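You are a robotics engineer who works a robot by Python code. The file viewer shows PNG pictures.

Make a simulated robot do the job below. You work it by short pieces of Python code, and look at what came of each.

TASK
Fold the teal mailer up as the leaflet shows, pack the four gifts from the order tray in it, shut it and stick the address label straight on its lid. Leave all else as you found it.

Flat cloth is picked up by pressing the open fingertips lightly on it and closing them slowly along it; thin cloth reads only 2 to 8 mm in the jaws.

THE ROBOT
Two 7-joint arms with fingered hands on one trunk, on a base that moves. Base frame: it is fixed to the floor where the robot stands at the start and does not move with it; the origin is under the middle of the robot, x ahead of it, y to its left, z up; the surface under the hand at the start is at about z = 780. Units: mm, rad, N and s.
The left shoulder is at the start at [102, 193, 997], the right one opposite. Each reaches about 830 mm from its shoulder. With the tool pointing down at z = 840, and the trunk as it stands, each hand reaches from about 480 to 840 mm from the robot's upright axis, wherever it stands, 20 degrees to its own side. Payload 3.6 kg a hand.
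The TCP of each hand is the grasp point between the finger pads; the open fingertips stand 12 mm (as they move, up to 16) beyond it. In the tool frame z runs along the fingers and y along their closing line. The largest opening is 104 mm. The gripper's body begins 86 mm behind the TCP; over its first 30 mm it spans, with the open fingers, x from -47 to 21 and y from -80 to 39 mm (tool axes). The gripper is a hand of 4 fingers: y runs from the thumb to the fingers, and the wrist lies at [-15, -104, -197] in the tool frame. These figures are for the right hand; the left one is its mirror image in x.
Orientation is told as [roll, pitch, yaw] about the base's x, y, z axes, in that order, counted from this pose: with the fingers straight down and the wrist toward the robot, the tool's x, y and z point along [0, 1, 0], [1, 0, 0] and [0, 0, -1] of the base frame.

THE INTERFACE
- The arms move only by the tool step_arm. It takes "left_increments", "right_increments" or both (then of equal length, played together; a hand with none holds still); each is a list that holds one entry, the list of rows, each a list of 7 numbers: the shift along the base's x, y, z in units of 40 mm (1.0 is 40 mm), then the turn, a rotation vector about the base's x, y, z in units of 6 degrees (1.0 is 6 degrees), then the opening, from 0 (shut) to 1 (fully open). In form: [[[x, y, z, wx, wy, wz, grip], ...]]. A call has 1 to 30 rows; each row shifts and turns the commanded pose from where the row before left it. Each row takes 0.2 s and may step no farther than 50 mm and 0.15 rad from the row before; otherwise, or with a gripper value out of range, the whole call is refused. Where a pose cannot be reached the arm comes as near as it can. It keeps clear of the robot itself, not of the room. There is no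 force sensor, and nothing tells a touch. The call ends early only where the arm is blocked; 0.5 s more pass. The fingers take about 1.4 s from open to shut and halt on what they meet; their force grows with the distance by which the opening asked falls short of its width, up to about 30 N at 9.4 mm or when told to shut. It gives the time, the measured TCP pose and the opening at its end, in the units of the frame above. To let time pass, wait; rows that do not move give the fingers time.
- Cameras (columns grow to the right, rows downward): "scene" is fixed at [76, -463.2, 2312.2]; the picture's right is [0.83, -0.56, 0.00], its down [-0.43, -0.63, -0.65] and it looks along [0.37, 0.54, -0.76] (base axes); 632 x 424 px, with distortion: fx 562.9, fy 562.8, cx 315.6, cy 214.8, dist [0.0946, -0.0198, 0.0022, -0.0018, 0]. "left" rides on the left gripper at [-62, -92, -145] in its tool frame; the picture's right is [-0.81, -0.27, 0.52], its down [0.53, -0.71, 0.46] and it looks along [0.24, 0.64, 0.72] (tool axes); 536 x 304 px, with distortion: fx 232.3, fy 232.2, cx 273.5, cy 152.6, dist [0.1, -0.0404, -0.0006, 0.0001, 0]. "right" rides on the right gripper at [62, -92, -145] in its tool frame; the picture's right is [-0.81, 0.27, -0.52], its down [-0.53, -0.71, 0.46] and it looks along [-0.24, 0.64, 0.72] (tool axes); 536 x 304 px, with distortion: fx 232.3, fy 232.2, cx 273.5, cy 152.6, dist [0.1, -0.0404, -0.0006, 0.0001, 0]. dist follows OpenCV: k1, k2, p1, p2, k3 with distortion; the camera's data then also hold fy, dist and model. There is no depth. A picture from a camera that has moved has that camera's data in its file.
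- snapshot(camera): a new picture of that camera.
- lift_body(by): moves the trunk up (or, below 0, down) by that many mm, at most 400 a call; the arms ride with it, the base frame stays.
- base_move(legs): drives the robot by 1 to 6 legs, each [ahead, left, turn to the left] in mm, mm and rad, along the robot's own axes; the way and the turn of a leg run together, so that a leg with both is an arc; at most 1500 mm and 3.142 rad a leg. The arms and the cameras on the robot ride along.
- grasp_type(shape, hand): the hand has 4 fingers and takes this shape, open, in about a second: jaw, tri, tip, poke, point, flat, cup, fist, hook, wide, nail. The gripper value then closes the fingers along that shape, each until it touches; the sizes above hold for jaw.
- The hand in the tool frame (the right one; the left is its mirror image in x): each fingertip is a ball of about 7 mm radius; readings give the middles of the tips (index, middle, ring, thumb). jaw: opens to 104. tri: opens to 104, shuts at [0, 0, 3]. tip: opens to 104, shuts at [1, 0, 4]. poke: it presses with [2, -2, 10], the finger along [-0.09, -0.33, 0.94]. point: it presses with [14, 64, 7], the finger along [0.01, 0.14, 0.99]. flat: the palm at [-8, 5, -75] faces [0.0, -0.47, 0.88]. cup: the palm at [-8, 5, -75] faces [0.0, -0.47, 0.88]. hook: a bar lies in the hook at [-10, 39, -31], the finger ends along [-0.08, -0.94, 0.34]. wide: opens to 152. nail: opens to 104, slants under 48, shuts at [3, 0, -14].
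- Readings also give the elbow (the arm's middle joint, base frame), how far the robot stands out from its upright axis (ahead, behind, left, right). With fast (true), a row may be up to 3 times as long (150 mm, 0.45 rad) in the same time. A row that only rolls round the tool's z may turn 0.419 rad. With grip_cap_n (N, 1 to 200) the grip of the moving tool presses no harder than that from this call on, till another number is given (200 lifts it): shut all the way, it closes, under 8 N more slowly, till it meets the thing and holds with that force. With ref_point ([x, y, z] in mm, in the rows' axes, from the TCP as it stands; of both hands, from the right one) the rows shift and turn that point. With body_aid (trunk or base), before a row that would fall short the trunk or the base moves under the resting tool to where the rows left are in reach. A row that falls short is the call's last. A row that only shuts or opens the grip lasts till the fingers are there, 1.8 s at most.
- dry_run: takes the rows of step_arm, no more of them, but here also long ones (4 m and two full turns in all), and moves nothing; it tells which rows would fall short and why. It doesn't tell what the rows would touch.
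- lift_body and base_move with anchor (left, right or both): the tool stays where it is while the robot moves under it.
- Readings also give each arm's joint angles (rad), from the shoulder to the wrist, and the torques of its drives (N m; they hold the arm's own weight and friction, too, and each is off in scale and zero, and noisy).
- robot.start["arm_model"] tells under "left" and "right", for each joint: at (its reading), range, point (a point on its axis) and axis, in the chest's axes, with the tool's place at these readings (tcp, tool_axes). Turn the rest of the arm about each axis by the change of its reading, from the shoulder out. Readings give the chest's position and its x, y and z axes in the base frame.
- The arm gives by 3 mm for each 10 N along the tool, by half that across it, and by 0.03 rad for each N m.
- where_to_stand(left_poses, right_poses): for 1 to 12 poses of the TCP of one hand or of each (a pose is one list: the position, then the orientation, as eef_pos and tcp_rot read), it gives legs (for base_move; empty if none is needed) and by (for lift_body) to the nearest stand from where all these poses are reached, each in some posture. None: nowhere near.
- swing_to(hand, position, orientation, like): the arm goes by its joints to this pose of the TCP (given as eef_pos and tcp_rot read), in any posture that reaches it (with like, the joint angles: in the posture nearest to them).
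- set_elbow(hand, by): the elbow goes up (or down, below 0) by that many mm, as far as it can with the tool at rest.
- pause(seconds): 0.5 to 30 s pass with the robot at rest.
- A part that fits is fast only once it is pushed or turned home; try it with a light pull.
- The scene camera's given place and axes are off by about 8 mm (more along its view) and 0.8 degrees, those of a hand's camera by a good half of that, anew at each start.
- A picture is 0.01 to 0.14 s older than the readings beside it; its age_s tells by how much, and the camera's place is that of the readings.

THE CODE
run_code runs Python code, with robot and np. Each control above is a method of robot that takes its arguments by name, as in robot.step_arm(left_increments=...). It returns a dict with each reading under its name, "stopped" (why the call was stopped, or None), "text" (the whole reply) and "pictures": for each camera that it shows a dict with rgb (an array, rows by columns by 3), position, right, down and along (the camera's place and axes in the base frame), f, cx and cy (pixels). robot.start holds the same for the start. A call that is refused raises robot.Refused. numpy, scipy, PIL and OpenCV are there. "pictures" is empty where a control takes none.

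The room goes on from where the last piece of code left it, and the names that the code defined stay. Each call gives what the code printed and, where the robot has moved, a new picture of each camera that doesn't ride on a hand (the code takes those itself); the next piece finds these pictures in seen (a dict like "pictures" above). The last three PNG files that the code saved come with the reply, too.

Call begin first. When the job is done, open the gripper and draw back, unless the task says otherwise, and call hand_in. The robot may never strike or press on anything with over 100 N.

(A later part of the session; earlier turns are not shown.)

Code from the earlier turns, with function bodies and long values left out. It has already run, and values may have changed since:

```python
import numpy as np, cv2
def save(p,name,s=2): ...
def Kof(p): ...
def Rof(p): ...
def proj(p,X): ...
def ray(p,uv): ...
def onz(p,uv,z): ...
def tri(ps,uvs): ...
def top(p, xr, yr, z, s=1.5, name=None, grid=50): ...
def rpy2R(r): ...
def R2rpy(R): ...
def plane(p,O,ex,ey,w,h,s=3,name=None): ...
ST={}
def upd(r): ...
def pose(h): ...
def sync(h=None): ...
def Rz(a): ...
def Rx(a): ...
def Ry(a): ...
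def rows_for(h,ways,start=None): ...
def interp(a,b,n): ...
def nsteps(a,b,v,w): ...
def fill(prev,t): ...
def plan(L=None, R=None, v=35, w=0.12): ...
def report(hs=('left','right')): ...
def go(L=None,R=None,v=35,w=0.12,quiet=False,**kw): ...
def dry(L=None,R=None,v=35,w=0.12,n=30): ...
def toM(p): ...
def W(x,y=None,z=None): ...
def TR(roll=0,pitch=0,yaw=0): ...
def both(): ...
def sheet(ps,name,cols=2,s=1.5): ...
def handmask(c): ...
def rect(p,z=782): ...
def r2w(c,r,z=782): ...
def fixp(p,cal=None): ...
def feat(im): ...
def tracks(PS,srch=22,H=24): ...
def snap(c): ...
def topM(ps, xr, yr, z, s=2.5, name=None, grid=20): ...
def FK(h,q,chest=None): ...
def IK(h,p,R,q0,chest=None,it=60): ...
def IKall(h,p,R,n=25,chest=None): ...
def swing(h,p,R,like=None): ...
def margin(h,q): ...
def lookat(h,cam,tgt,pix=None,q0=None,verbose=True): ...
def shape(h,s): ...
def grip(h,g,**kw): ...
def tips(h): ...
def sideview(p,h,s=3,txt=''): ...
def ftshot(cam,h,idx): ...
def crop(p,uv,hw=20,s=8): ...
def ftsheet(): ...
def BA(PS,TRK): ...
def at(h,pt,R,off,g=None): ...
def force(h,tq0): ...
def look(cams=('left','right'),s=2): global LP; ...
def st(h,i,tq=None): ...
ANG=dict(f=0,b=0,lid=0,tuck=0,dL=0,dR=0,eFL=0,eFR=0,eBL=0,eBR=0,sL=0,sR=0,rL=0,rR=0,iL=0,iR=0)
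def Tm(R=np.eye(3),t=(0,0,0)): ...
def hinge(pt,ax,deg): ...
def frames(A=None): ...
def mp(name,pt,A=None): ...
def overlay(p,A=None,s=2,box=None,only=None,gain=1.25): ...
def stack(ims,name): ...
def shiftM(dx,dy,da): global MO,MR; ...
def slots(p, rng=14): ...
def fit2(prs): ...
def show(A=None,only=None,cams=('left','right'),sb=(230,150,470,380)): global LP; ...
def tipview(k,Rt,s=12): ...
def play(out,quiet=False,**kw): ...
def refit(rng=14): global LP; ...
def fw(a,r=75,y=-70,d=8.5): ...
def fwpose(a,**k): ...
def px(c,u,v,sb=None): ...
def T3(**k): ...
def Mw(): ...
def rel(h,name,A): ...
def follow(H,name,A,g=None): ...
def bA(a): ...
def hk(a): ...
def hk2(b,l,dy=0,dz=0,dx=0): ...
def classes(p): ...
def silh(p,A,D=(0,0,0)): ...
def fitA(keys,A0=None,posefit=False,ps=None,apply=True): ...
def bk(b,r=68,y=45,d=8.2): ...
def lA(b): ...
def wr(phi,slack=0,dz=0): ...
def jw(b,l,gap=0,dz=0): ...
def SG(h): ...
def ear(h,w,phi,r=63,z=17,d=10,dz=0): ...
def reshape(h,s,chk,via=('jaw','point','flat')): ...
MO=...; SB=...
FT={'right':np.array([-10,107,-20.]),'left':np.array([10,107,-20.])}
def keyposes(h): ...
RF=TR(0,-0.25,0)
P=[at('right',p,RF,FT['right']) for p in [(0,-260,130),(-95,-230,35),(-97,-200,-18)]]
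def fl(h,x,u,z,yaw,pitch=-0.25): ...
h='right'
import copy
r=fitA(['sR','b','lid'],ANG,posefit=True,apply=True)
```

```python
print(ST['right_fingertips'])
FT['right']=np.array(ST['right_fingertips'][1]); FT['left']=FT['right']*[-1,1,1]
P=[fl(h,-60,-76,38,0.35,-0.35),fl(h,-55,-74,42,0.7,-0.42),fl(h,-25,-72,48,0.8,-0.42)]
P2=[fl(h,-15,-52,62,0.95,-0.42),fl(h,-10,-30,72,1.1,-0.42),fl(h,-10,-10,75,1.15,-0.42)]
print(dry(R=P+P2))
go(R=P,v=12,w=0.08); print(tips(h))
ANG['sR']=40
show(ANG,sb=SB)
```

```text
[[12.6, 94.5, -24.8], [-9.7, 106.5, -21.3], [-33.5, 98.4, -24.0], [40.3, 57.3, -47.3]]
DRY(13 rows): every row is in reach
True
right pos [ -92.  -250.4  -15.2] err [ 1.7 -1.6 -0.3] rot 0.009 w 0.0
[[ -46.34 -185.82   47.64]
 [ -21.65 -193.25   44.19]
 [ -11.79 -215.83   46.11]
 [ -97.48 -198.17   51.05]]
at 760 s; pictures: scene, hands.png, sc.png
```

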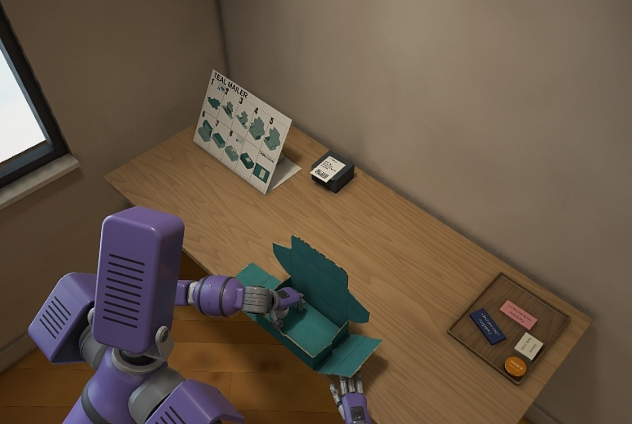

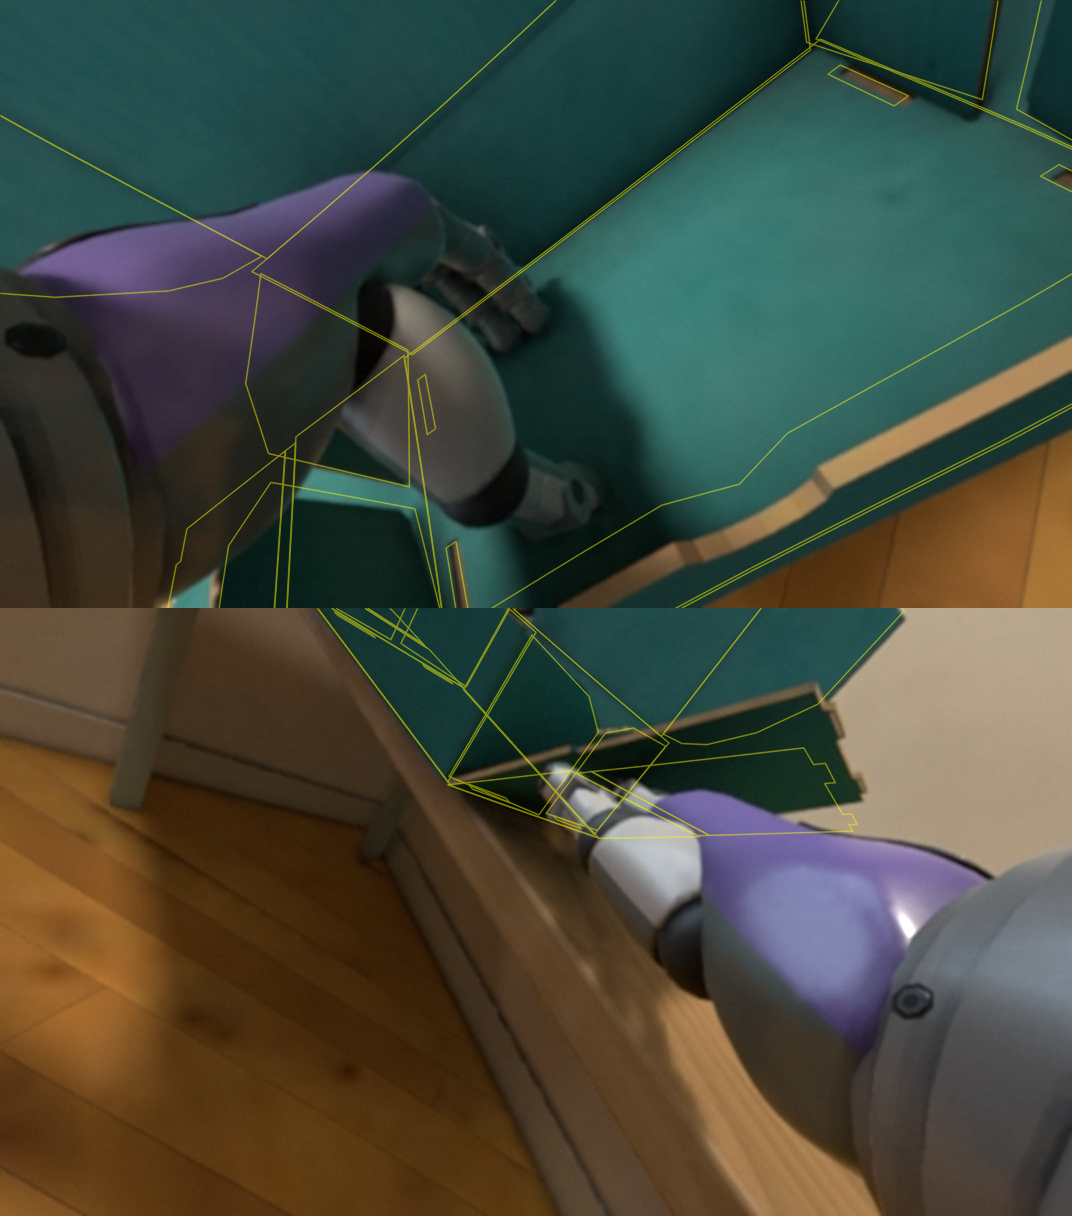

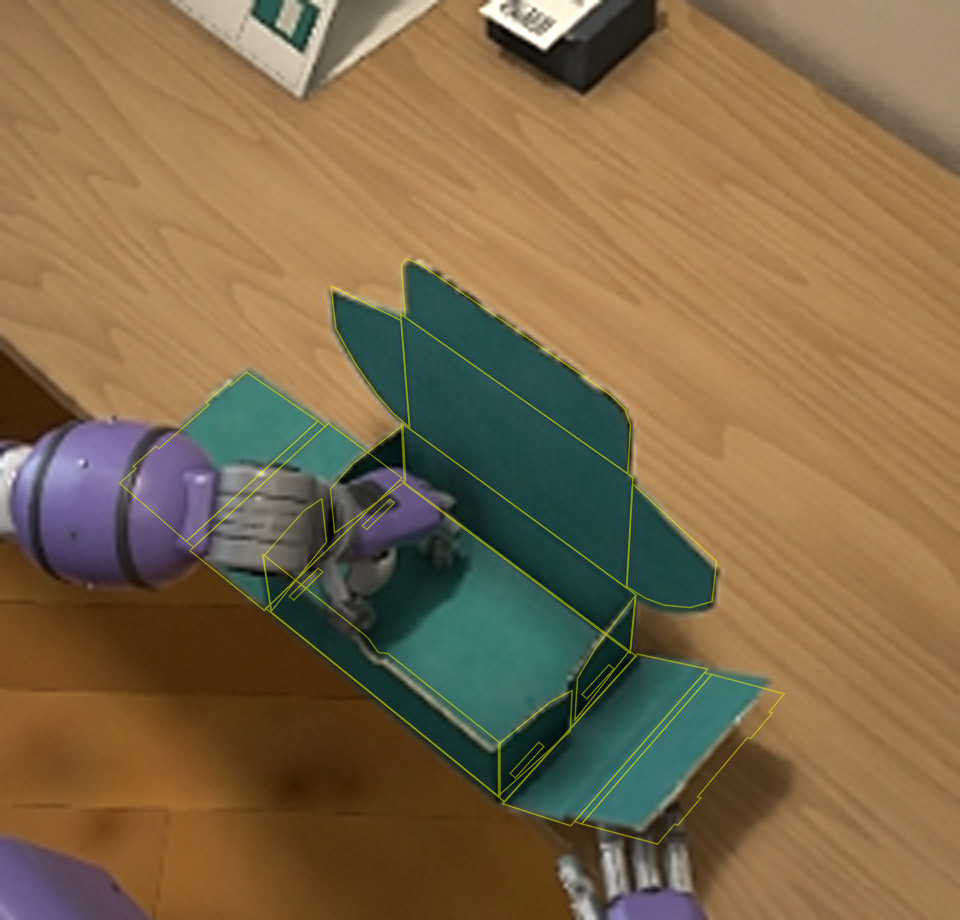

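```python
ANG['sR']=50
r=fitA(['sR','b','lid'],ANG,posefit=True,apply=True); ANG.update(r)
P2=[fl(h,-15,-54,60,0.95,-0.42),fl(h,-10,-32,68,1.1,-0.42),fl(h,-10,-20,70,1.15,-0.42)]
go(R=P2,v=8,w=0.08); print(tips(h))
ANG['sR']=82; ANG['f']=86
show(ANG,sb=SB)
```

```text
fitA {'sR': 46.2, 'b': 88.7, 'lid': 2.8} [-1.79 -0.7  -0.02]
M: [520.77 267.21 781.  ] 0.25108448786175375
right pos [ -52.9 -218.2   10.4] err [ 2.1 -1.3  3.3] rot 0.014 w 0.0
[[ -33.01 -141.49   79.77]
 [  -7.2  -141.62   71.87]
 [   9.79 -159.49   73.64]
 [ -76.81 -172.38   77.3 ]]
at 762 s; pictures: scene, hands.png, sc.png
```

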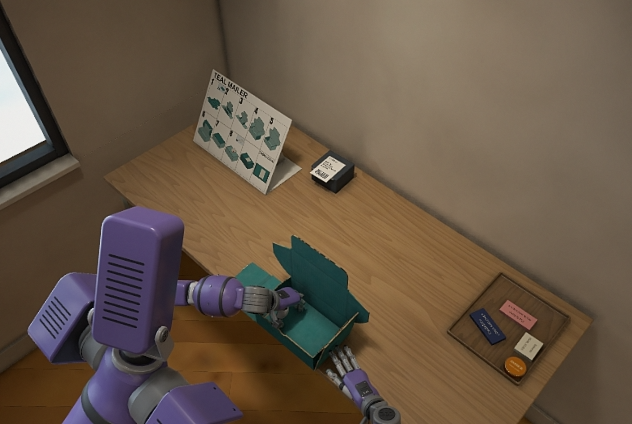

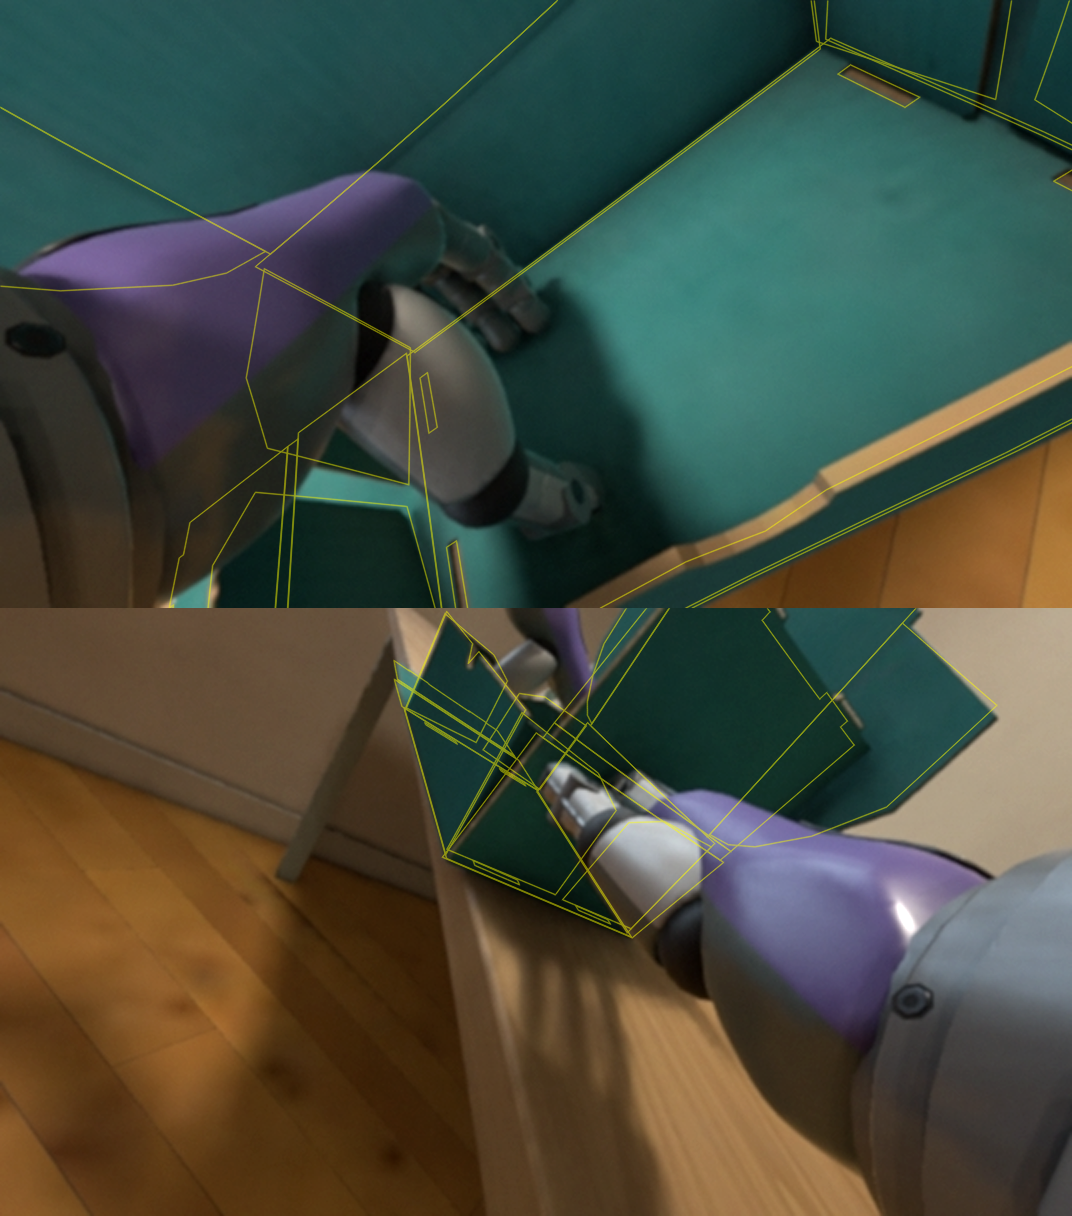

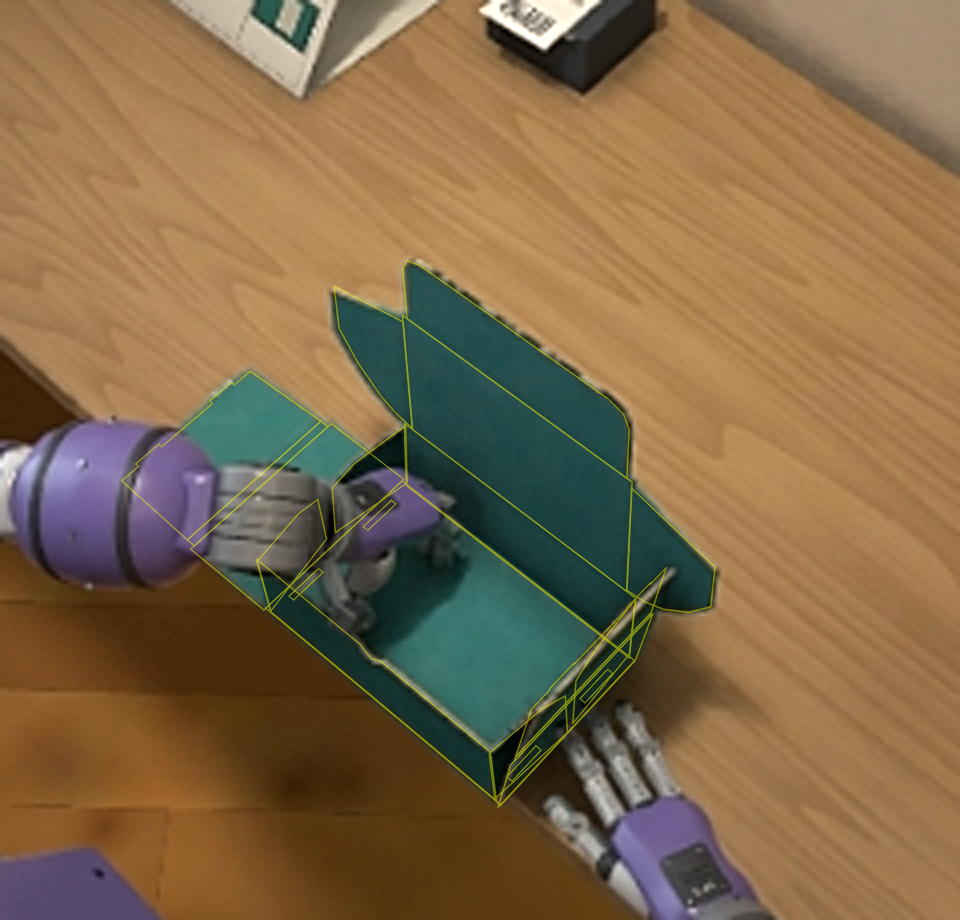

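```python
go(R=fl(h,-8,-5,66,1.2,-0.42),v=5); print(tips(h))
ANG['sR']=91; ANG['f']=87
show(ANG,sb=SB)
import shutil; shutil.copy('hands.png','h_a.png')
go(R=[fl(h,-10,-40,62,1.2,-0.42),fl(h,-30,-130,70,1.2,-0.42),fl(h,-40,-190,130,1.2,-0.3)],v=20)
ANG['sR']=57
show(ANG,sb=SB)
r=fitA(['sR','b','lid'],ANG,posefit=True,apply=True); ANG.update(r)
from PIL import Image
Image.open('h_a.png').save('h_a2.png')
```

```text
right pos [ -47.7 -205.8    3.9] err [ 1.4 -1.8  0.8] rot 0.006 w 95.8
[[ -30.11 -130.25   64.19]
 [  -4.35 -126.17   69.01]
 [  12.5  -143.75   66.4 ]
 [ -73.39 -160.61   70.54]]
right pos [ -83.2 -396.3   78.7] err [ 0.4 -0.8  0.5] rot 0.005 w 95.8
fitA {'sR': 53.7, 'b': 88.8, 'lid': 2.6} [-0.14  1.15 -0.  ]
M: [520.35 268.28 781.  ] 0.2503876015269722
at 766 s; pictures: scene, hands.png, sc.png, h_a2.png
```

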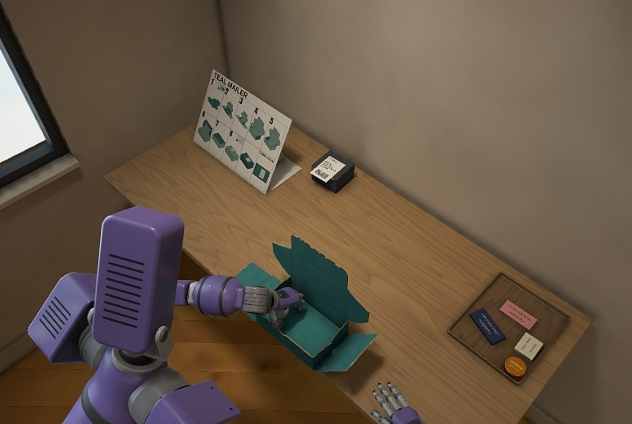

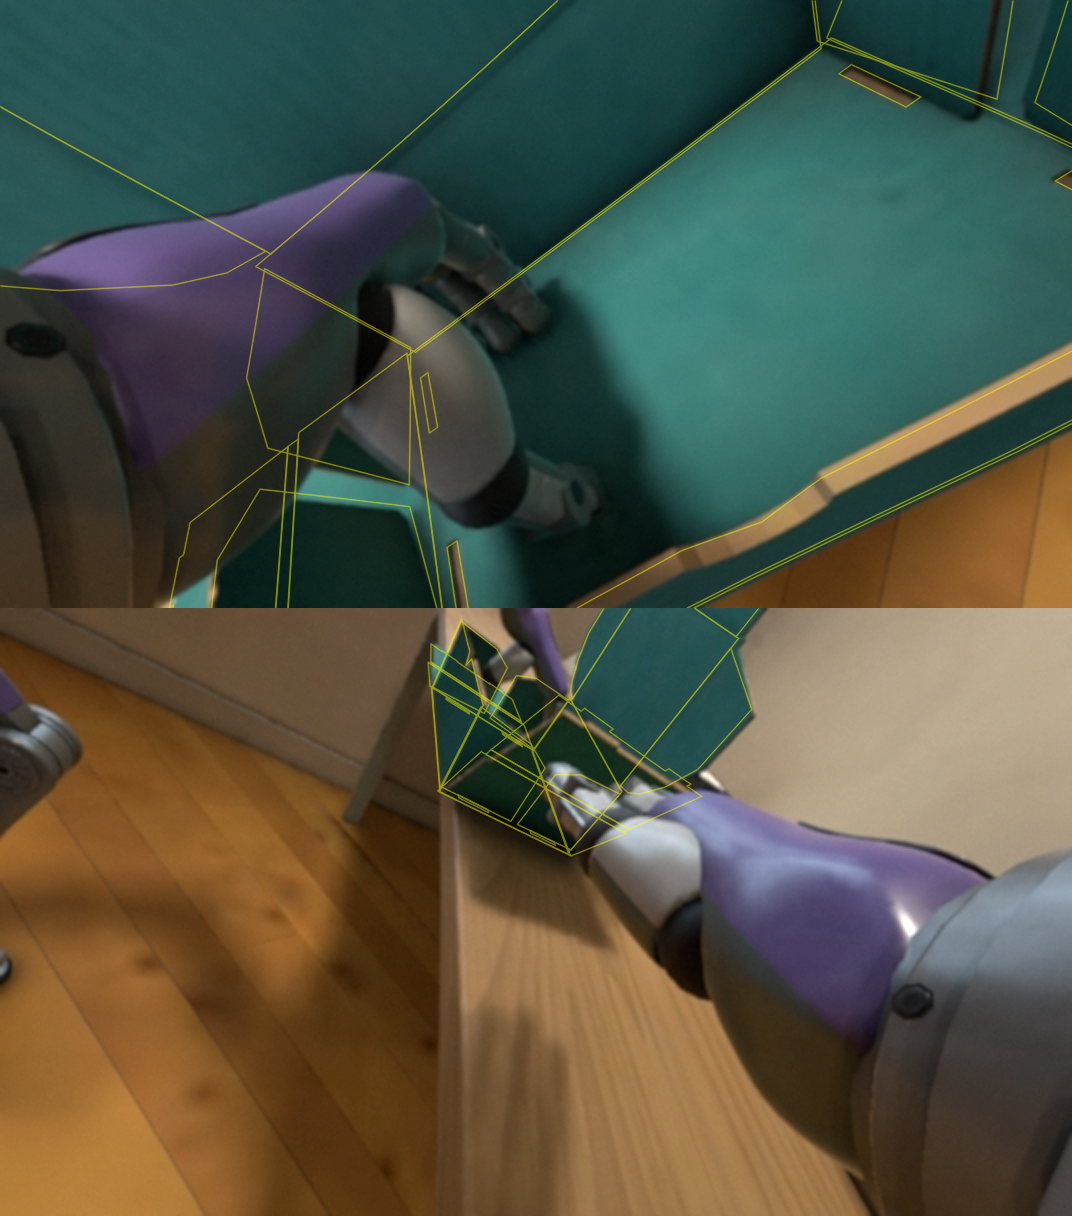

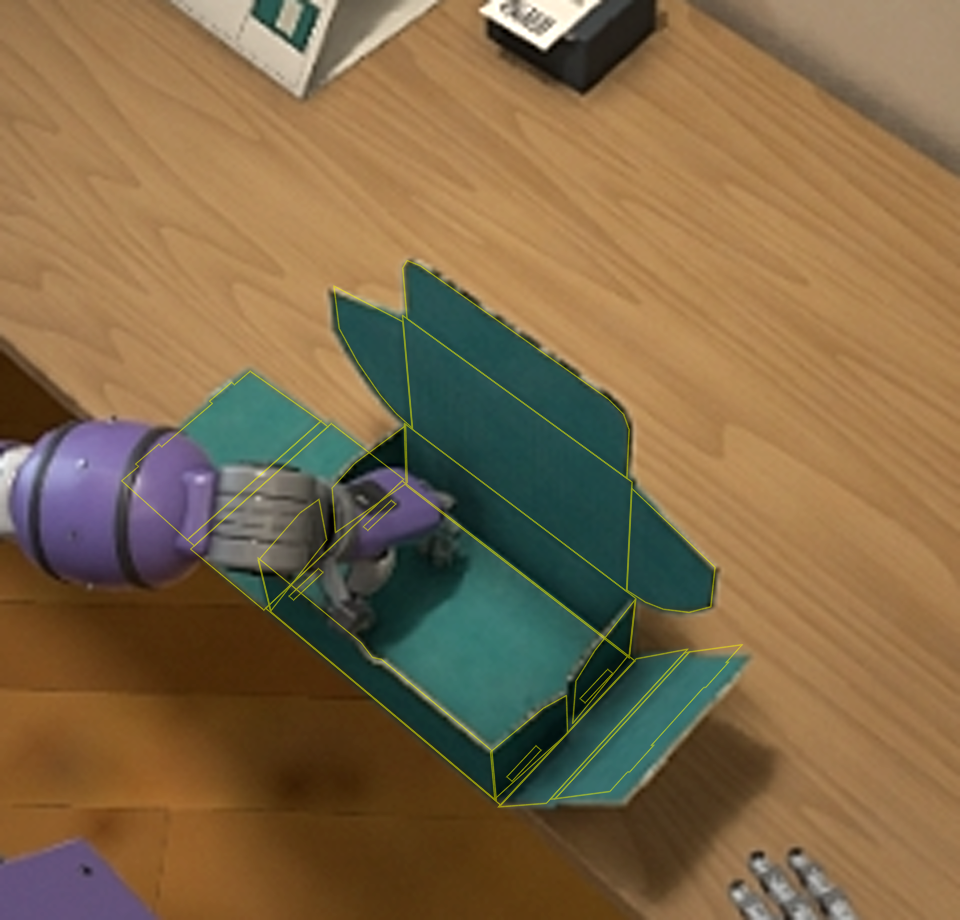

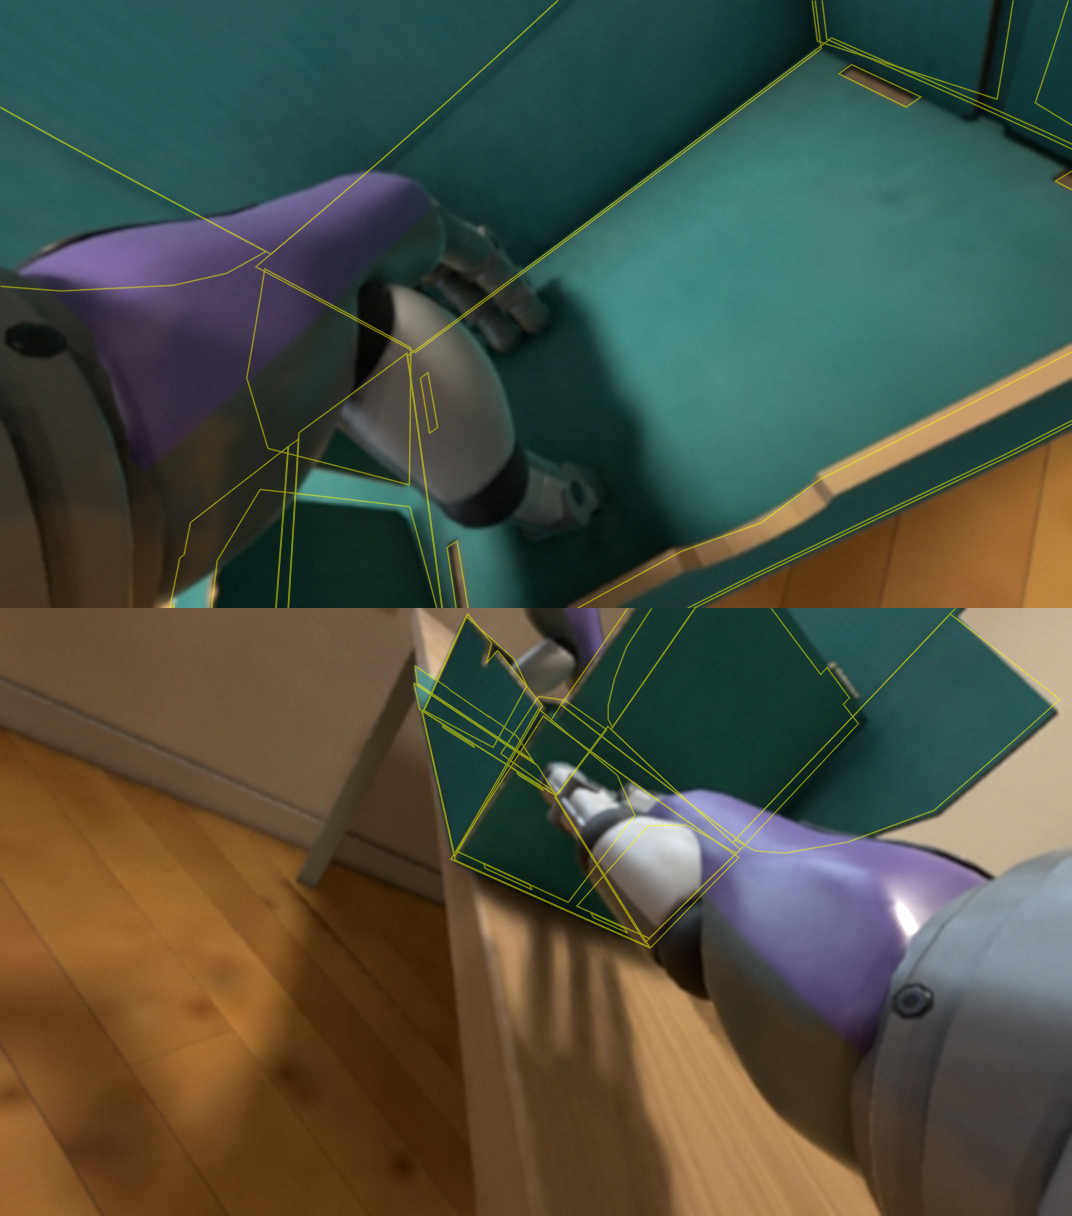

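```python
def jw(h,u,z,pp,g,yaw=np.pi/2,x=-10,ref='thumb'):
    s=1 if h=='left' else -1
    off=np.array([0,-(8+52*g),2.5]) if ref=='thumb' else (np.array([0,7+52*g,3.5]) if ref=='fin' else np.zeros(3))
    return at(h,(x,s*(120-u),z),TR(0,-pp,-s*yaw),off,g)
def rollpath(h):
    return [jw(h,-135,100,0.95,0.55,1.15,ref='fin'),
            jw(h,-82,92,0.97,0.55,1.2,ref='fin'),
            jw(h,-47,111,1.0,0.55,1.35,ref='fin'),
            jw(h,-9,120,1.0,0.55,1.5,ref='fin'),
            jw(h,-10,60,0.97,0.55),
            jw(h,-9.5,60,0.5,0.55),
            jw(h,-9.5,52,0.15,0.55),
            jw(h,-9.5,42,0,0.4),
            jw(h,-9.5,32,0,0.2),
            jw(h,4.25,32,0,0.0,ref='tcp')]
P=rollpath('right')
q=np.array(ST['right_joint angles']); print(q)
for wp in P:
    sol=IKall('right',wp[0],wp[1],n=12)
    a=[s for s in sol if s[1][5]>0 and abs(s[1][4])<2]; b=[s for s in sol if s[1][5]<0]
    print(np.round(toM(wp[0])),len(sol),[(round(s[0],2),np.round(s[1],1).tolist()) for s in a[:1]+b[:1]])
print(dry(R=[(P[0][0],P[0][1],1.0)]))
```

```text
[ 1.32  1.25 -1.07  1.07 -0.69  1.33  1.39]
[ -20. -277.   73.] 9 [(np.float64(0.57), [1.4, 1.0, -1.4, 0.8, 0.2, 1.4, 1.0]), (np.float64(0.46), [1.0, 0.7, -0.3, 0.8, 2.4, -1.5, -1.8])]
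[ -18. -223.   65.] 9 [(np.float64(0.67), [1.2, 0.9, -1.2, 0.9, -0.0, 1.3, 1.0]), (np.float64(0.52), [0.9, 0.6, -0.2, 0.9, 2.3, -1.5, -1.8])]
[ -15. -189.   83.] 9 [(np.float64(0.5), [1.1, 0.7, -0.6, 0.9, -0.6, 1.5, 1.3]), (np.float64(0.41), [1.0, 0.6, -0.3, 0.9, 2.3, -1.6, -1.8])]
[ -12. -151.   92.] 8 [(np.float64(0.36), [1.2, 0.6, -0.6, 0.8, -0.7, 1.6, 1.3]), (np.float64(0.36), [1.2, 0.6, -0.6, 0.8, 2.4, -1.6, -1.8])]
[ -10. -111.   92.] 9 [(np.float64(0.38), [1.2, 0.5, -0.6, 0.8, -0.8, 1.6, 1.4]), (np.float64(0.39), [1.2, 0.5, -0.6, 0.8, 2.4, -1.6, -1.8])]
[-10. -99.  80.] 10 [(np.float64(0.5), [1.2, 0.5, -0.4, 1.2, -1.3, 1.5, 1.7]), (np.float64(0.6), [1.2, 0.6, -0.6, 1.2, 1.9, -1.4, -1.4])]
[-10. -94.  60.] 8 [(np.float64(0.53), [2.0, 0.7, -2.0, 1.4, -0.6, 0.8, 1.6]), (np.float64(0.82), [1.5, 0.7, -1.1, 1.4, 1.9, -1.2, -1.2])]
[ -10. -101.   44.] 8 [(np.float64(0.65), [2.0, 0.7, -1.9, 1.4, -0.9, 0.9, 1.8]), (np.float64(0.67), [1.4, 0.6, -0.9, 1.4, 1.6, -1.3, -1.1])]
[ -10. -111.   34.] 8 [(np.float64(0.6), [2.0, 0.7, -2.0, 1.4, -0.8, 0.8, 1.8]), (np.float64(0.69), [1.4, 0.6, -0.9, 1.4, 1.6, -1.3, -1.1])]
[ -10. -116.   32.] 8 [(np.float64(0.59), [2.0, 0.7, -2.0, 1.4, -0.8, 0.8, 1.8]), (np.float64(0.69), [1.4, 0.6, -0.9, 1.4, 1.6, -1.3, -1.2])]
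DRY(6 rows): every row is in reach
True
at 766 s; pictures: scene
```

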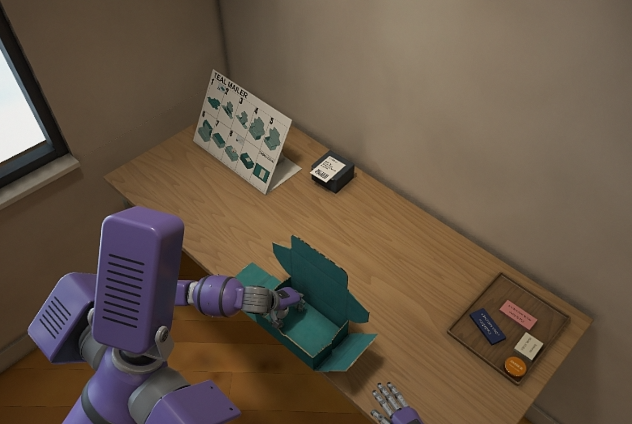

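```python
shape('right','jaw')
p0=jw(h,-190,125,0.8,0.55,1.15,ref='fin')
print(dry(R=[p0]+P,v=45,w=0.14))
go(R=[p0,P[0]],v=25); print(tips(h))
go(R=P[1:4],v=10); print(tips(h))
ANG['sR']=88
show(ANG,sb=SB)
```

```text
DRY(24 rows): every row is in reach
True
right pos [ -17.1 -278.7   74.5] err [ 2.5 -2.2  1.4] rot 0.006 w 56.7
[[ -13.19 -254.45  100.49]
 [   3.33 -261.11  101.63]
 [  16.49 -271.1   104.34]
 [ -24.45 -294.86   43.74]]
right pos [ -10.1 -152.4   91. ] err [ 1.4 -1.3 -0.9] rot 0.007 w 56.8
[[ -14.76 -129.81  118.35]
 [   3.04 -130.56  119.53]
 [  18.79 -135.66  122.03]
 [ -11.4  -168.24   59.25]]
at 772 s; pictures: scene, hands.png, sc.png
```

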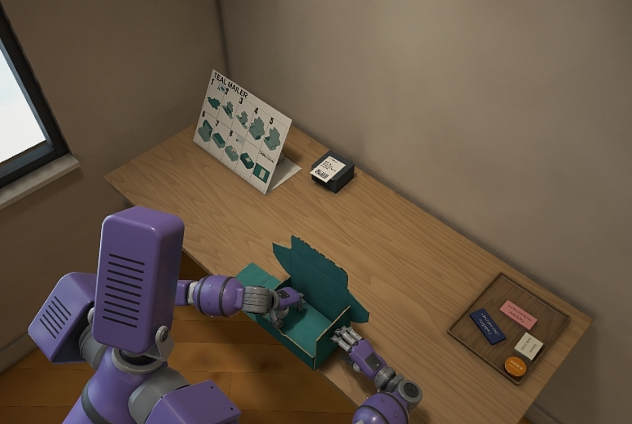

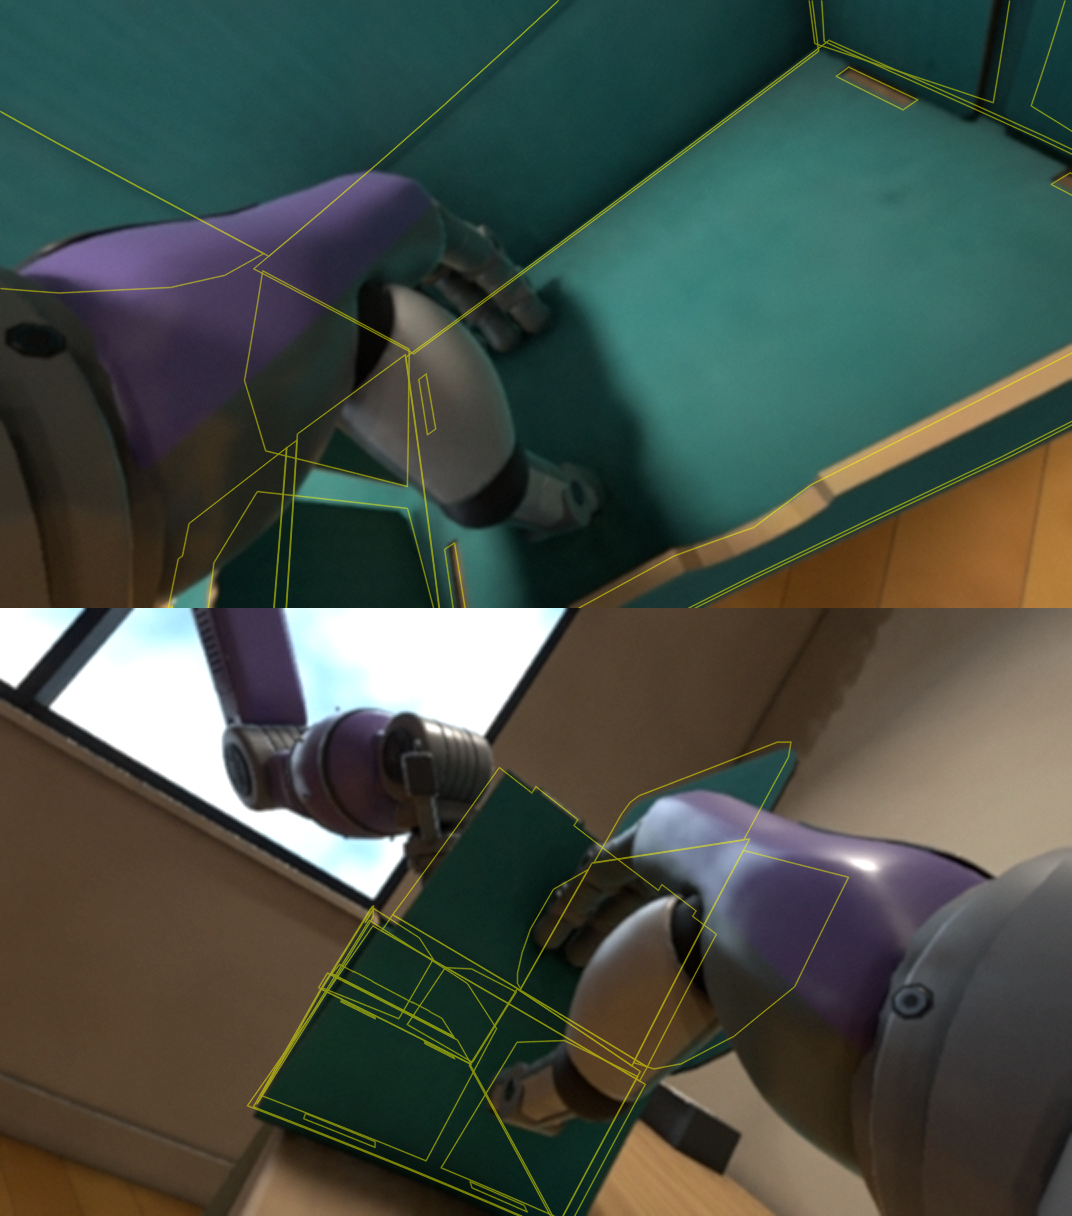

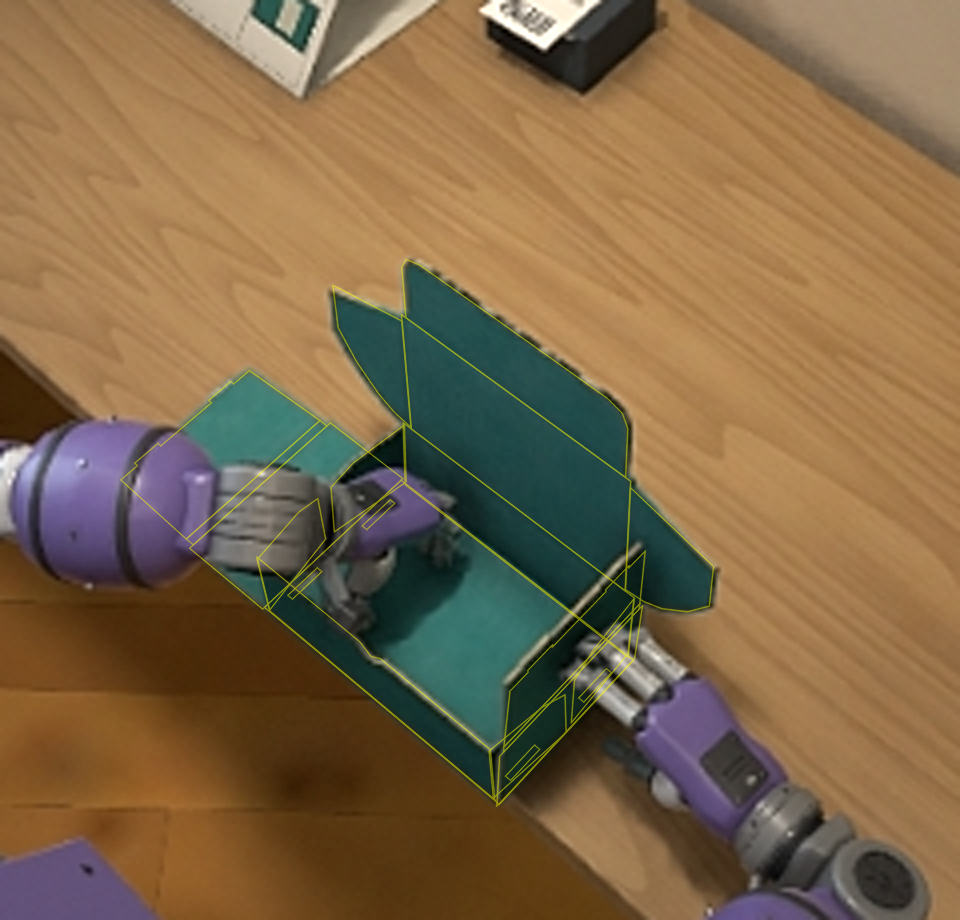

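```python
go(R=P[4],v=7); print(tips(h))
s1=snap('scene')
go(R=P[5],v=8,w=0.07); print(tips(h))
ANG['sR']=90; ANG['rR']=60; ANG['iR']=28
show(ANG,sb=SB)
```

```text
right pos [  -8.3 -113.8   92.4] err [ 1.7 -2.4  0.8] rot 0.007 w 57.0
[[ -13.86  -90.65  120.24]
 [   2.83  -92.65  118.99]
 [  19.42  -94.11  122.81]
 [  -8.51 -130.52   61.11]]
right pos [  -8.  -100.5   79.9] err [ 2.  -2.   0.2] rot 0.006 w 57.0
[[ -13.53  -67.21   94.04]
 [   3.17  -68.03   92.88]
 [  19.75  -69.16   97.93]
 [  -8.25 -129.76   59.76]]
at 776 s; pictures: scene, hands.png, sc.png
```

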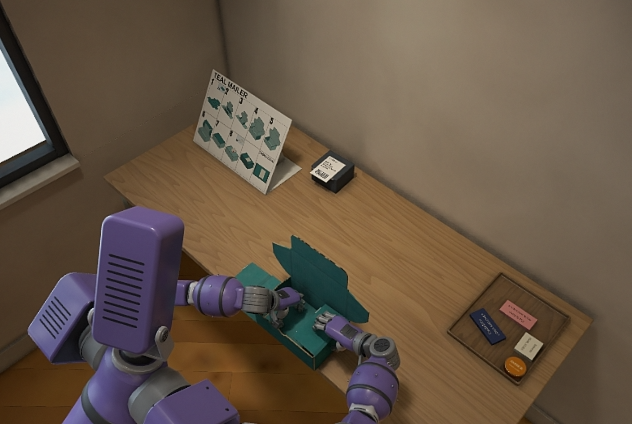

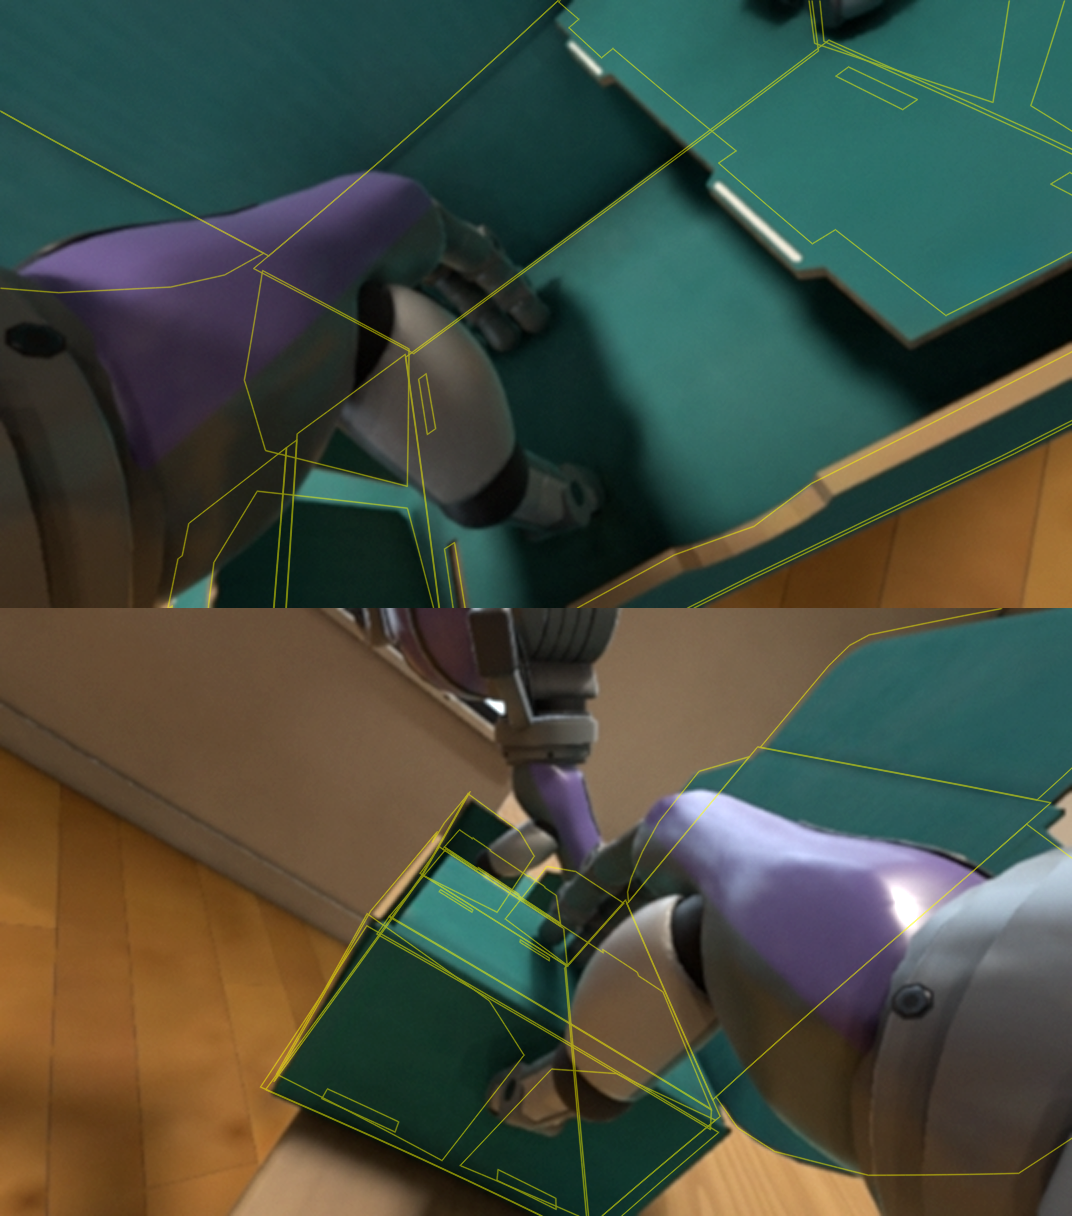

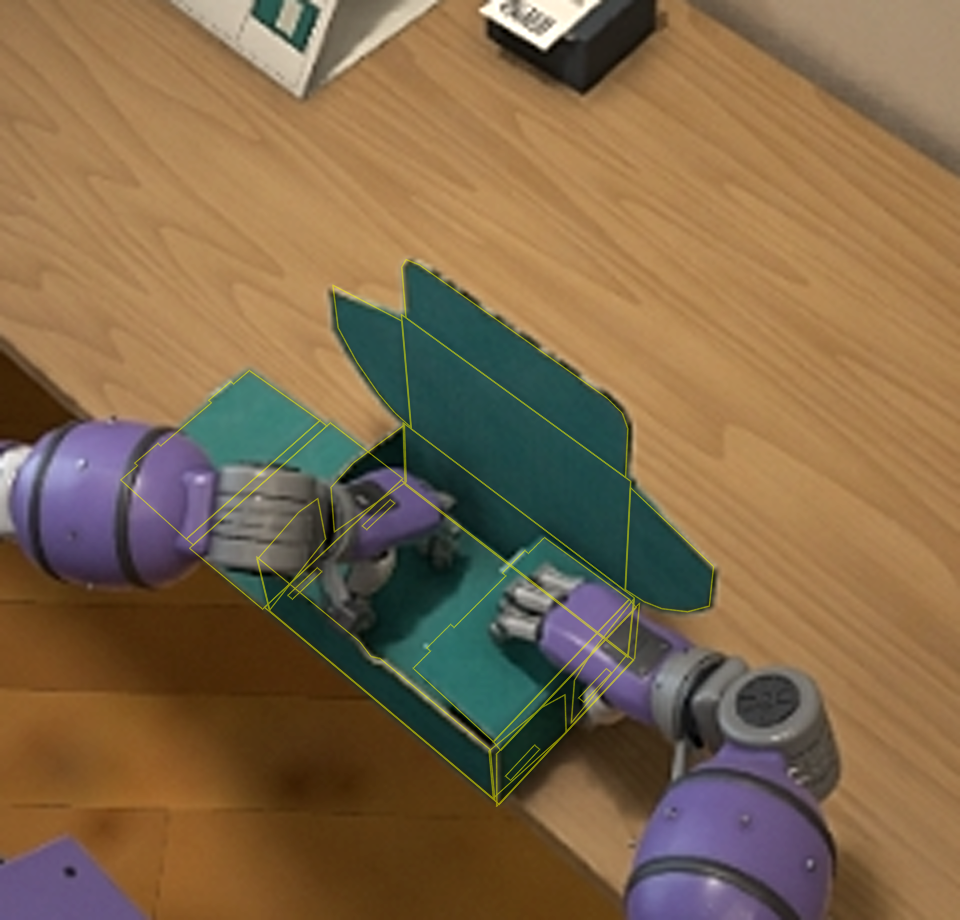

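```python
Q=[jw(h,-8.5,52,0.15,0.55),jw(h,-8.5,42,0,0.4),jw(h,-8.5,33,0,0.24)]
go(R=Q,v=4,w=0.06); print(tips(h))
ANG['sR']=90; ANG['rR']=90; ANG['iR']=75
show(ANG,sb=SB)
```

```text
right pos [  -8.  -108.5   36.3] err [ 2.  -0.5  0.8] rot 0.004 w 27.6
[[ -13.24  -88.71   33.57]
 [   3.16  -87.16   32.85]
 [  20.16  -88.31   36.43]
 [  -7.43 -125.39   33.83]]
at 779 s; pictures: scene, hands.png, sc.png
```

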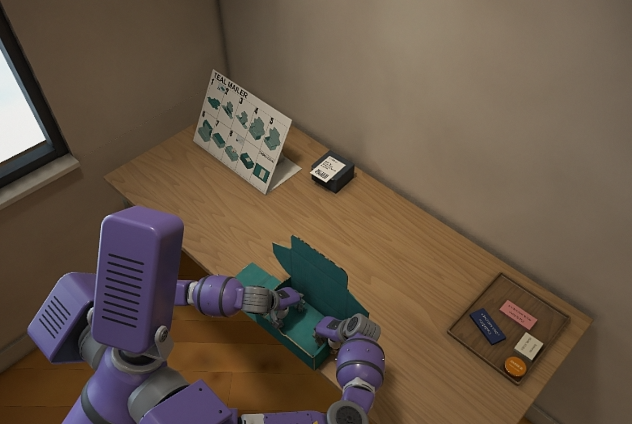

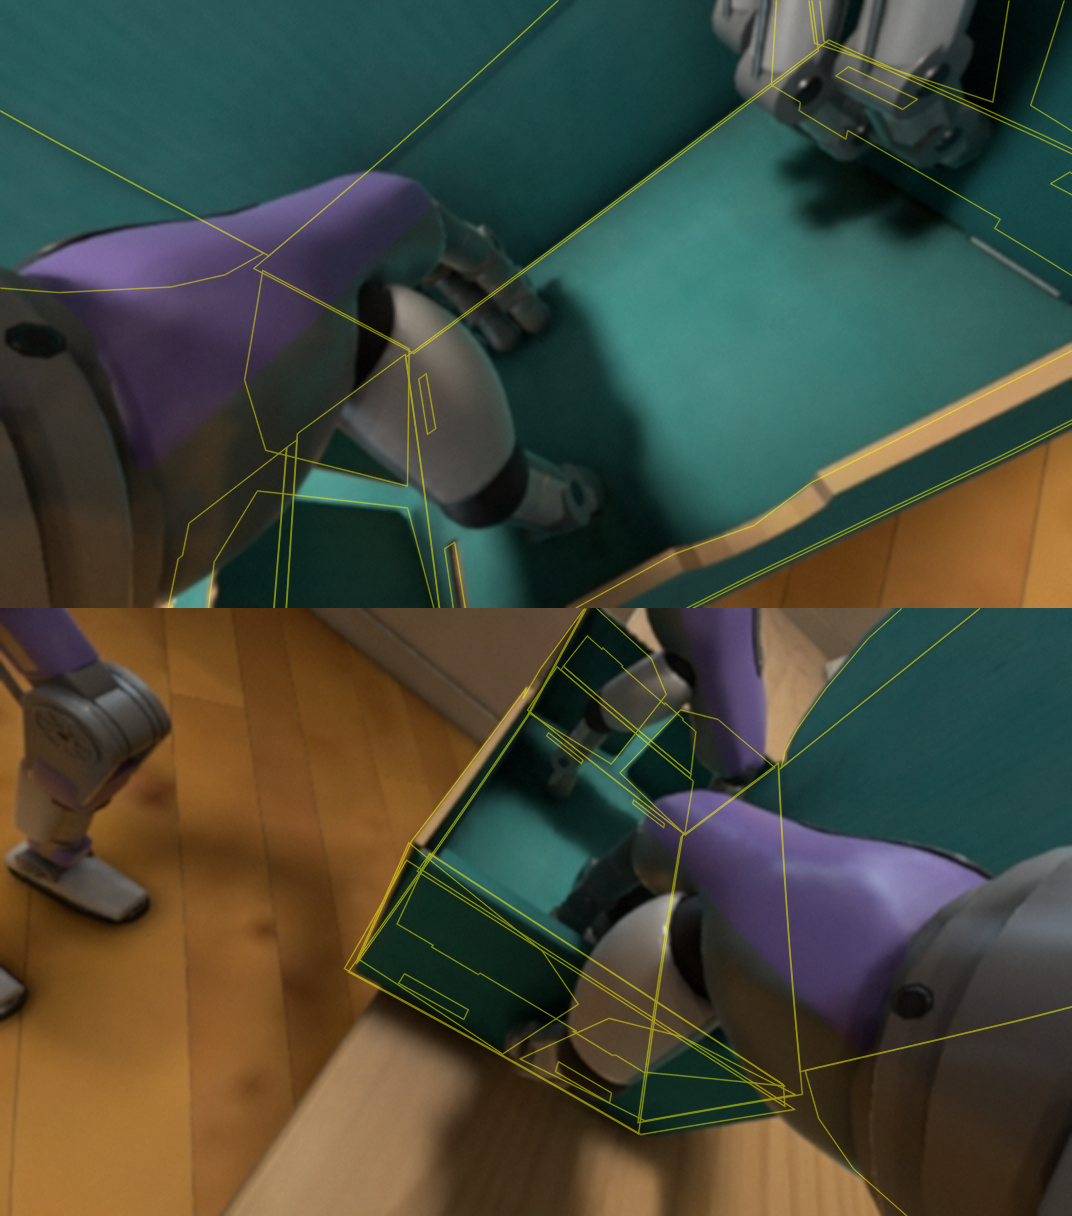

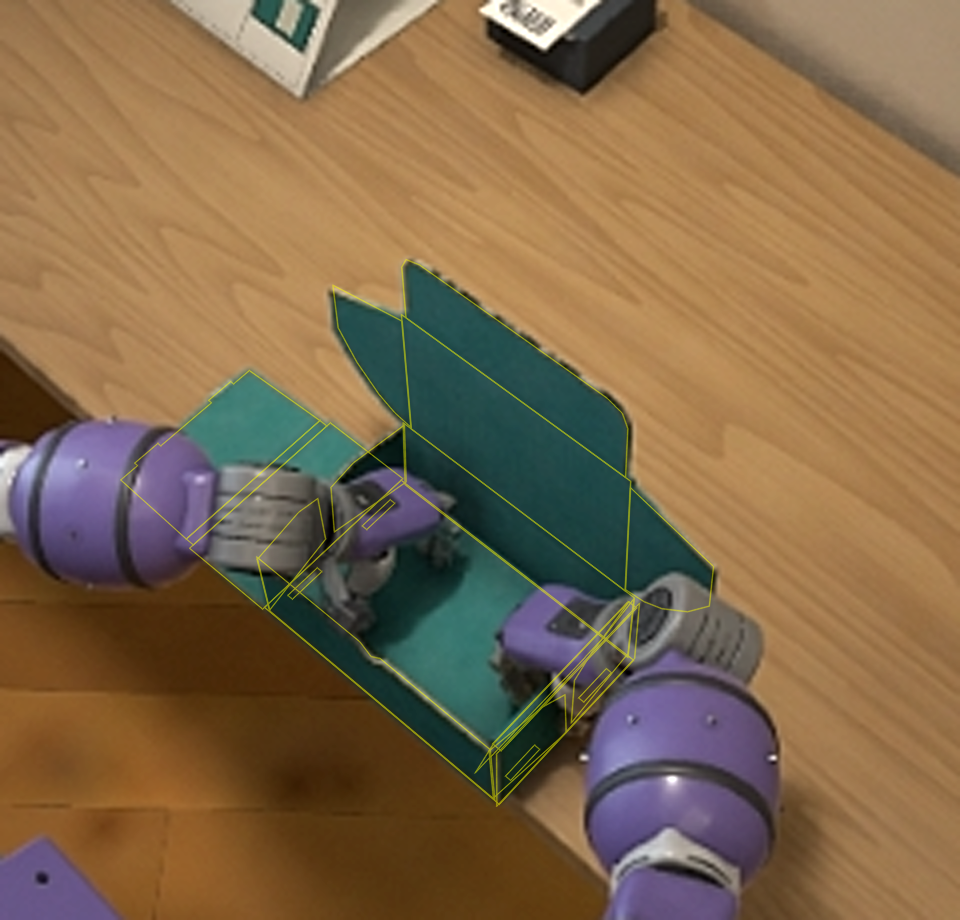

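```python
Q=[jw(h,9.5,32,0,0.16,ref='tcp'),jw(h,7,30,0,0.08,ref='tcp'),jw(h,5.5,29,0,0.0,ref='tcp')]
for q in Q:
    go(R=q,v=1.2); print(tips(h)[[0,1,3]].round(1).tolist())
upd(robot.pause(seconds=0.6)); report()
ANG['iR']=90
show(ANG,sb=SB)
```

```text
right pos [  -8.3 -109.6   37. ] err [1.7 0.9 5. ] rot 0.006 w 22.5
[[-14.4, -91.4, 32.7], [2.4, -90.0, 33.6], [-7.9, -125.7, 35.2]]
right pos [  -7.9 -111.6   35.6] err [2.1 1.4 5.6] rot 0.008 w 21.3
[[-13.9, -94.7, 32.4], [1.5, -94.3, 32.7], [-8.9, -125.4, 33.1]]
right pos [  -8.2 -116.5   32.5] err [ 1.8 -2.   3.5] rot 0.003 w 15.4
[[-11.1, -105.4, 30.3], [1.7, -105.1, 30.7], [-7.5, -124.1, 32.3]]
left pos [ 0.5 49.8 13.4] err [2.1 0.5 4.9] rot 0.005 w 61.0
right pos [  -7.9 -116.5   32.5] err [ 2.1 -2.   3.5] rot 0.003 w 15.3
at 783 s; pictures: scene, hands.png, sc.png
```

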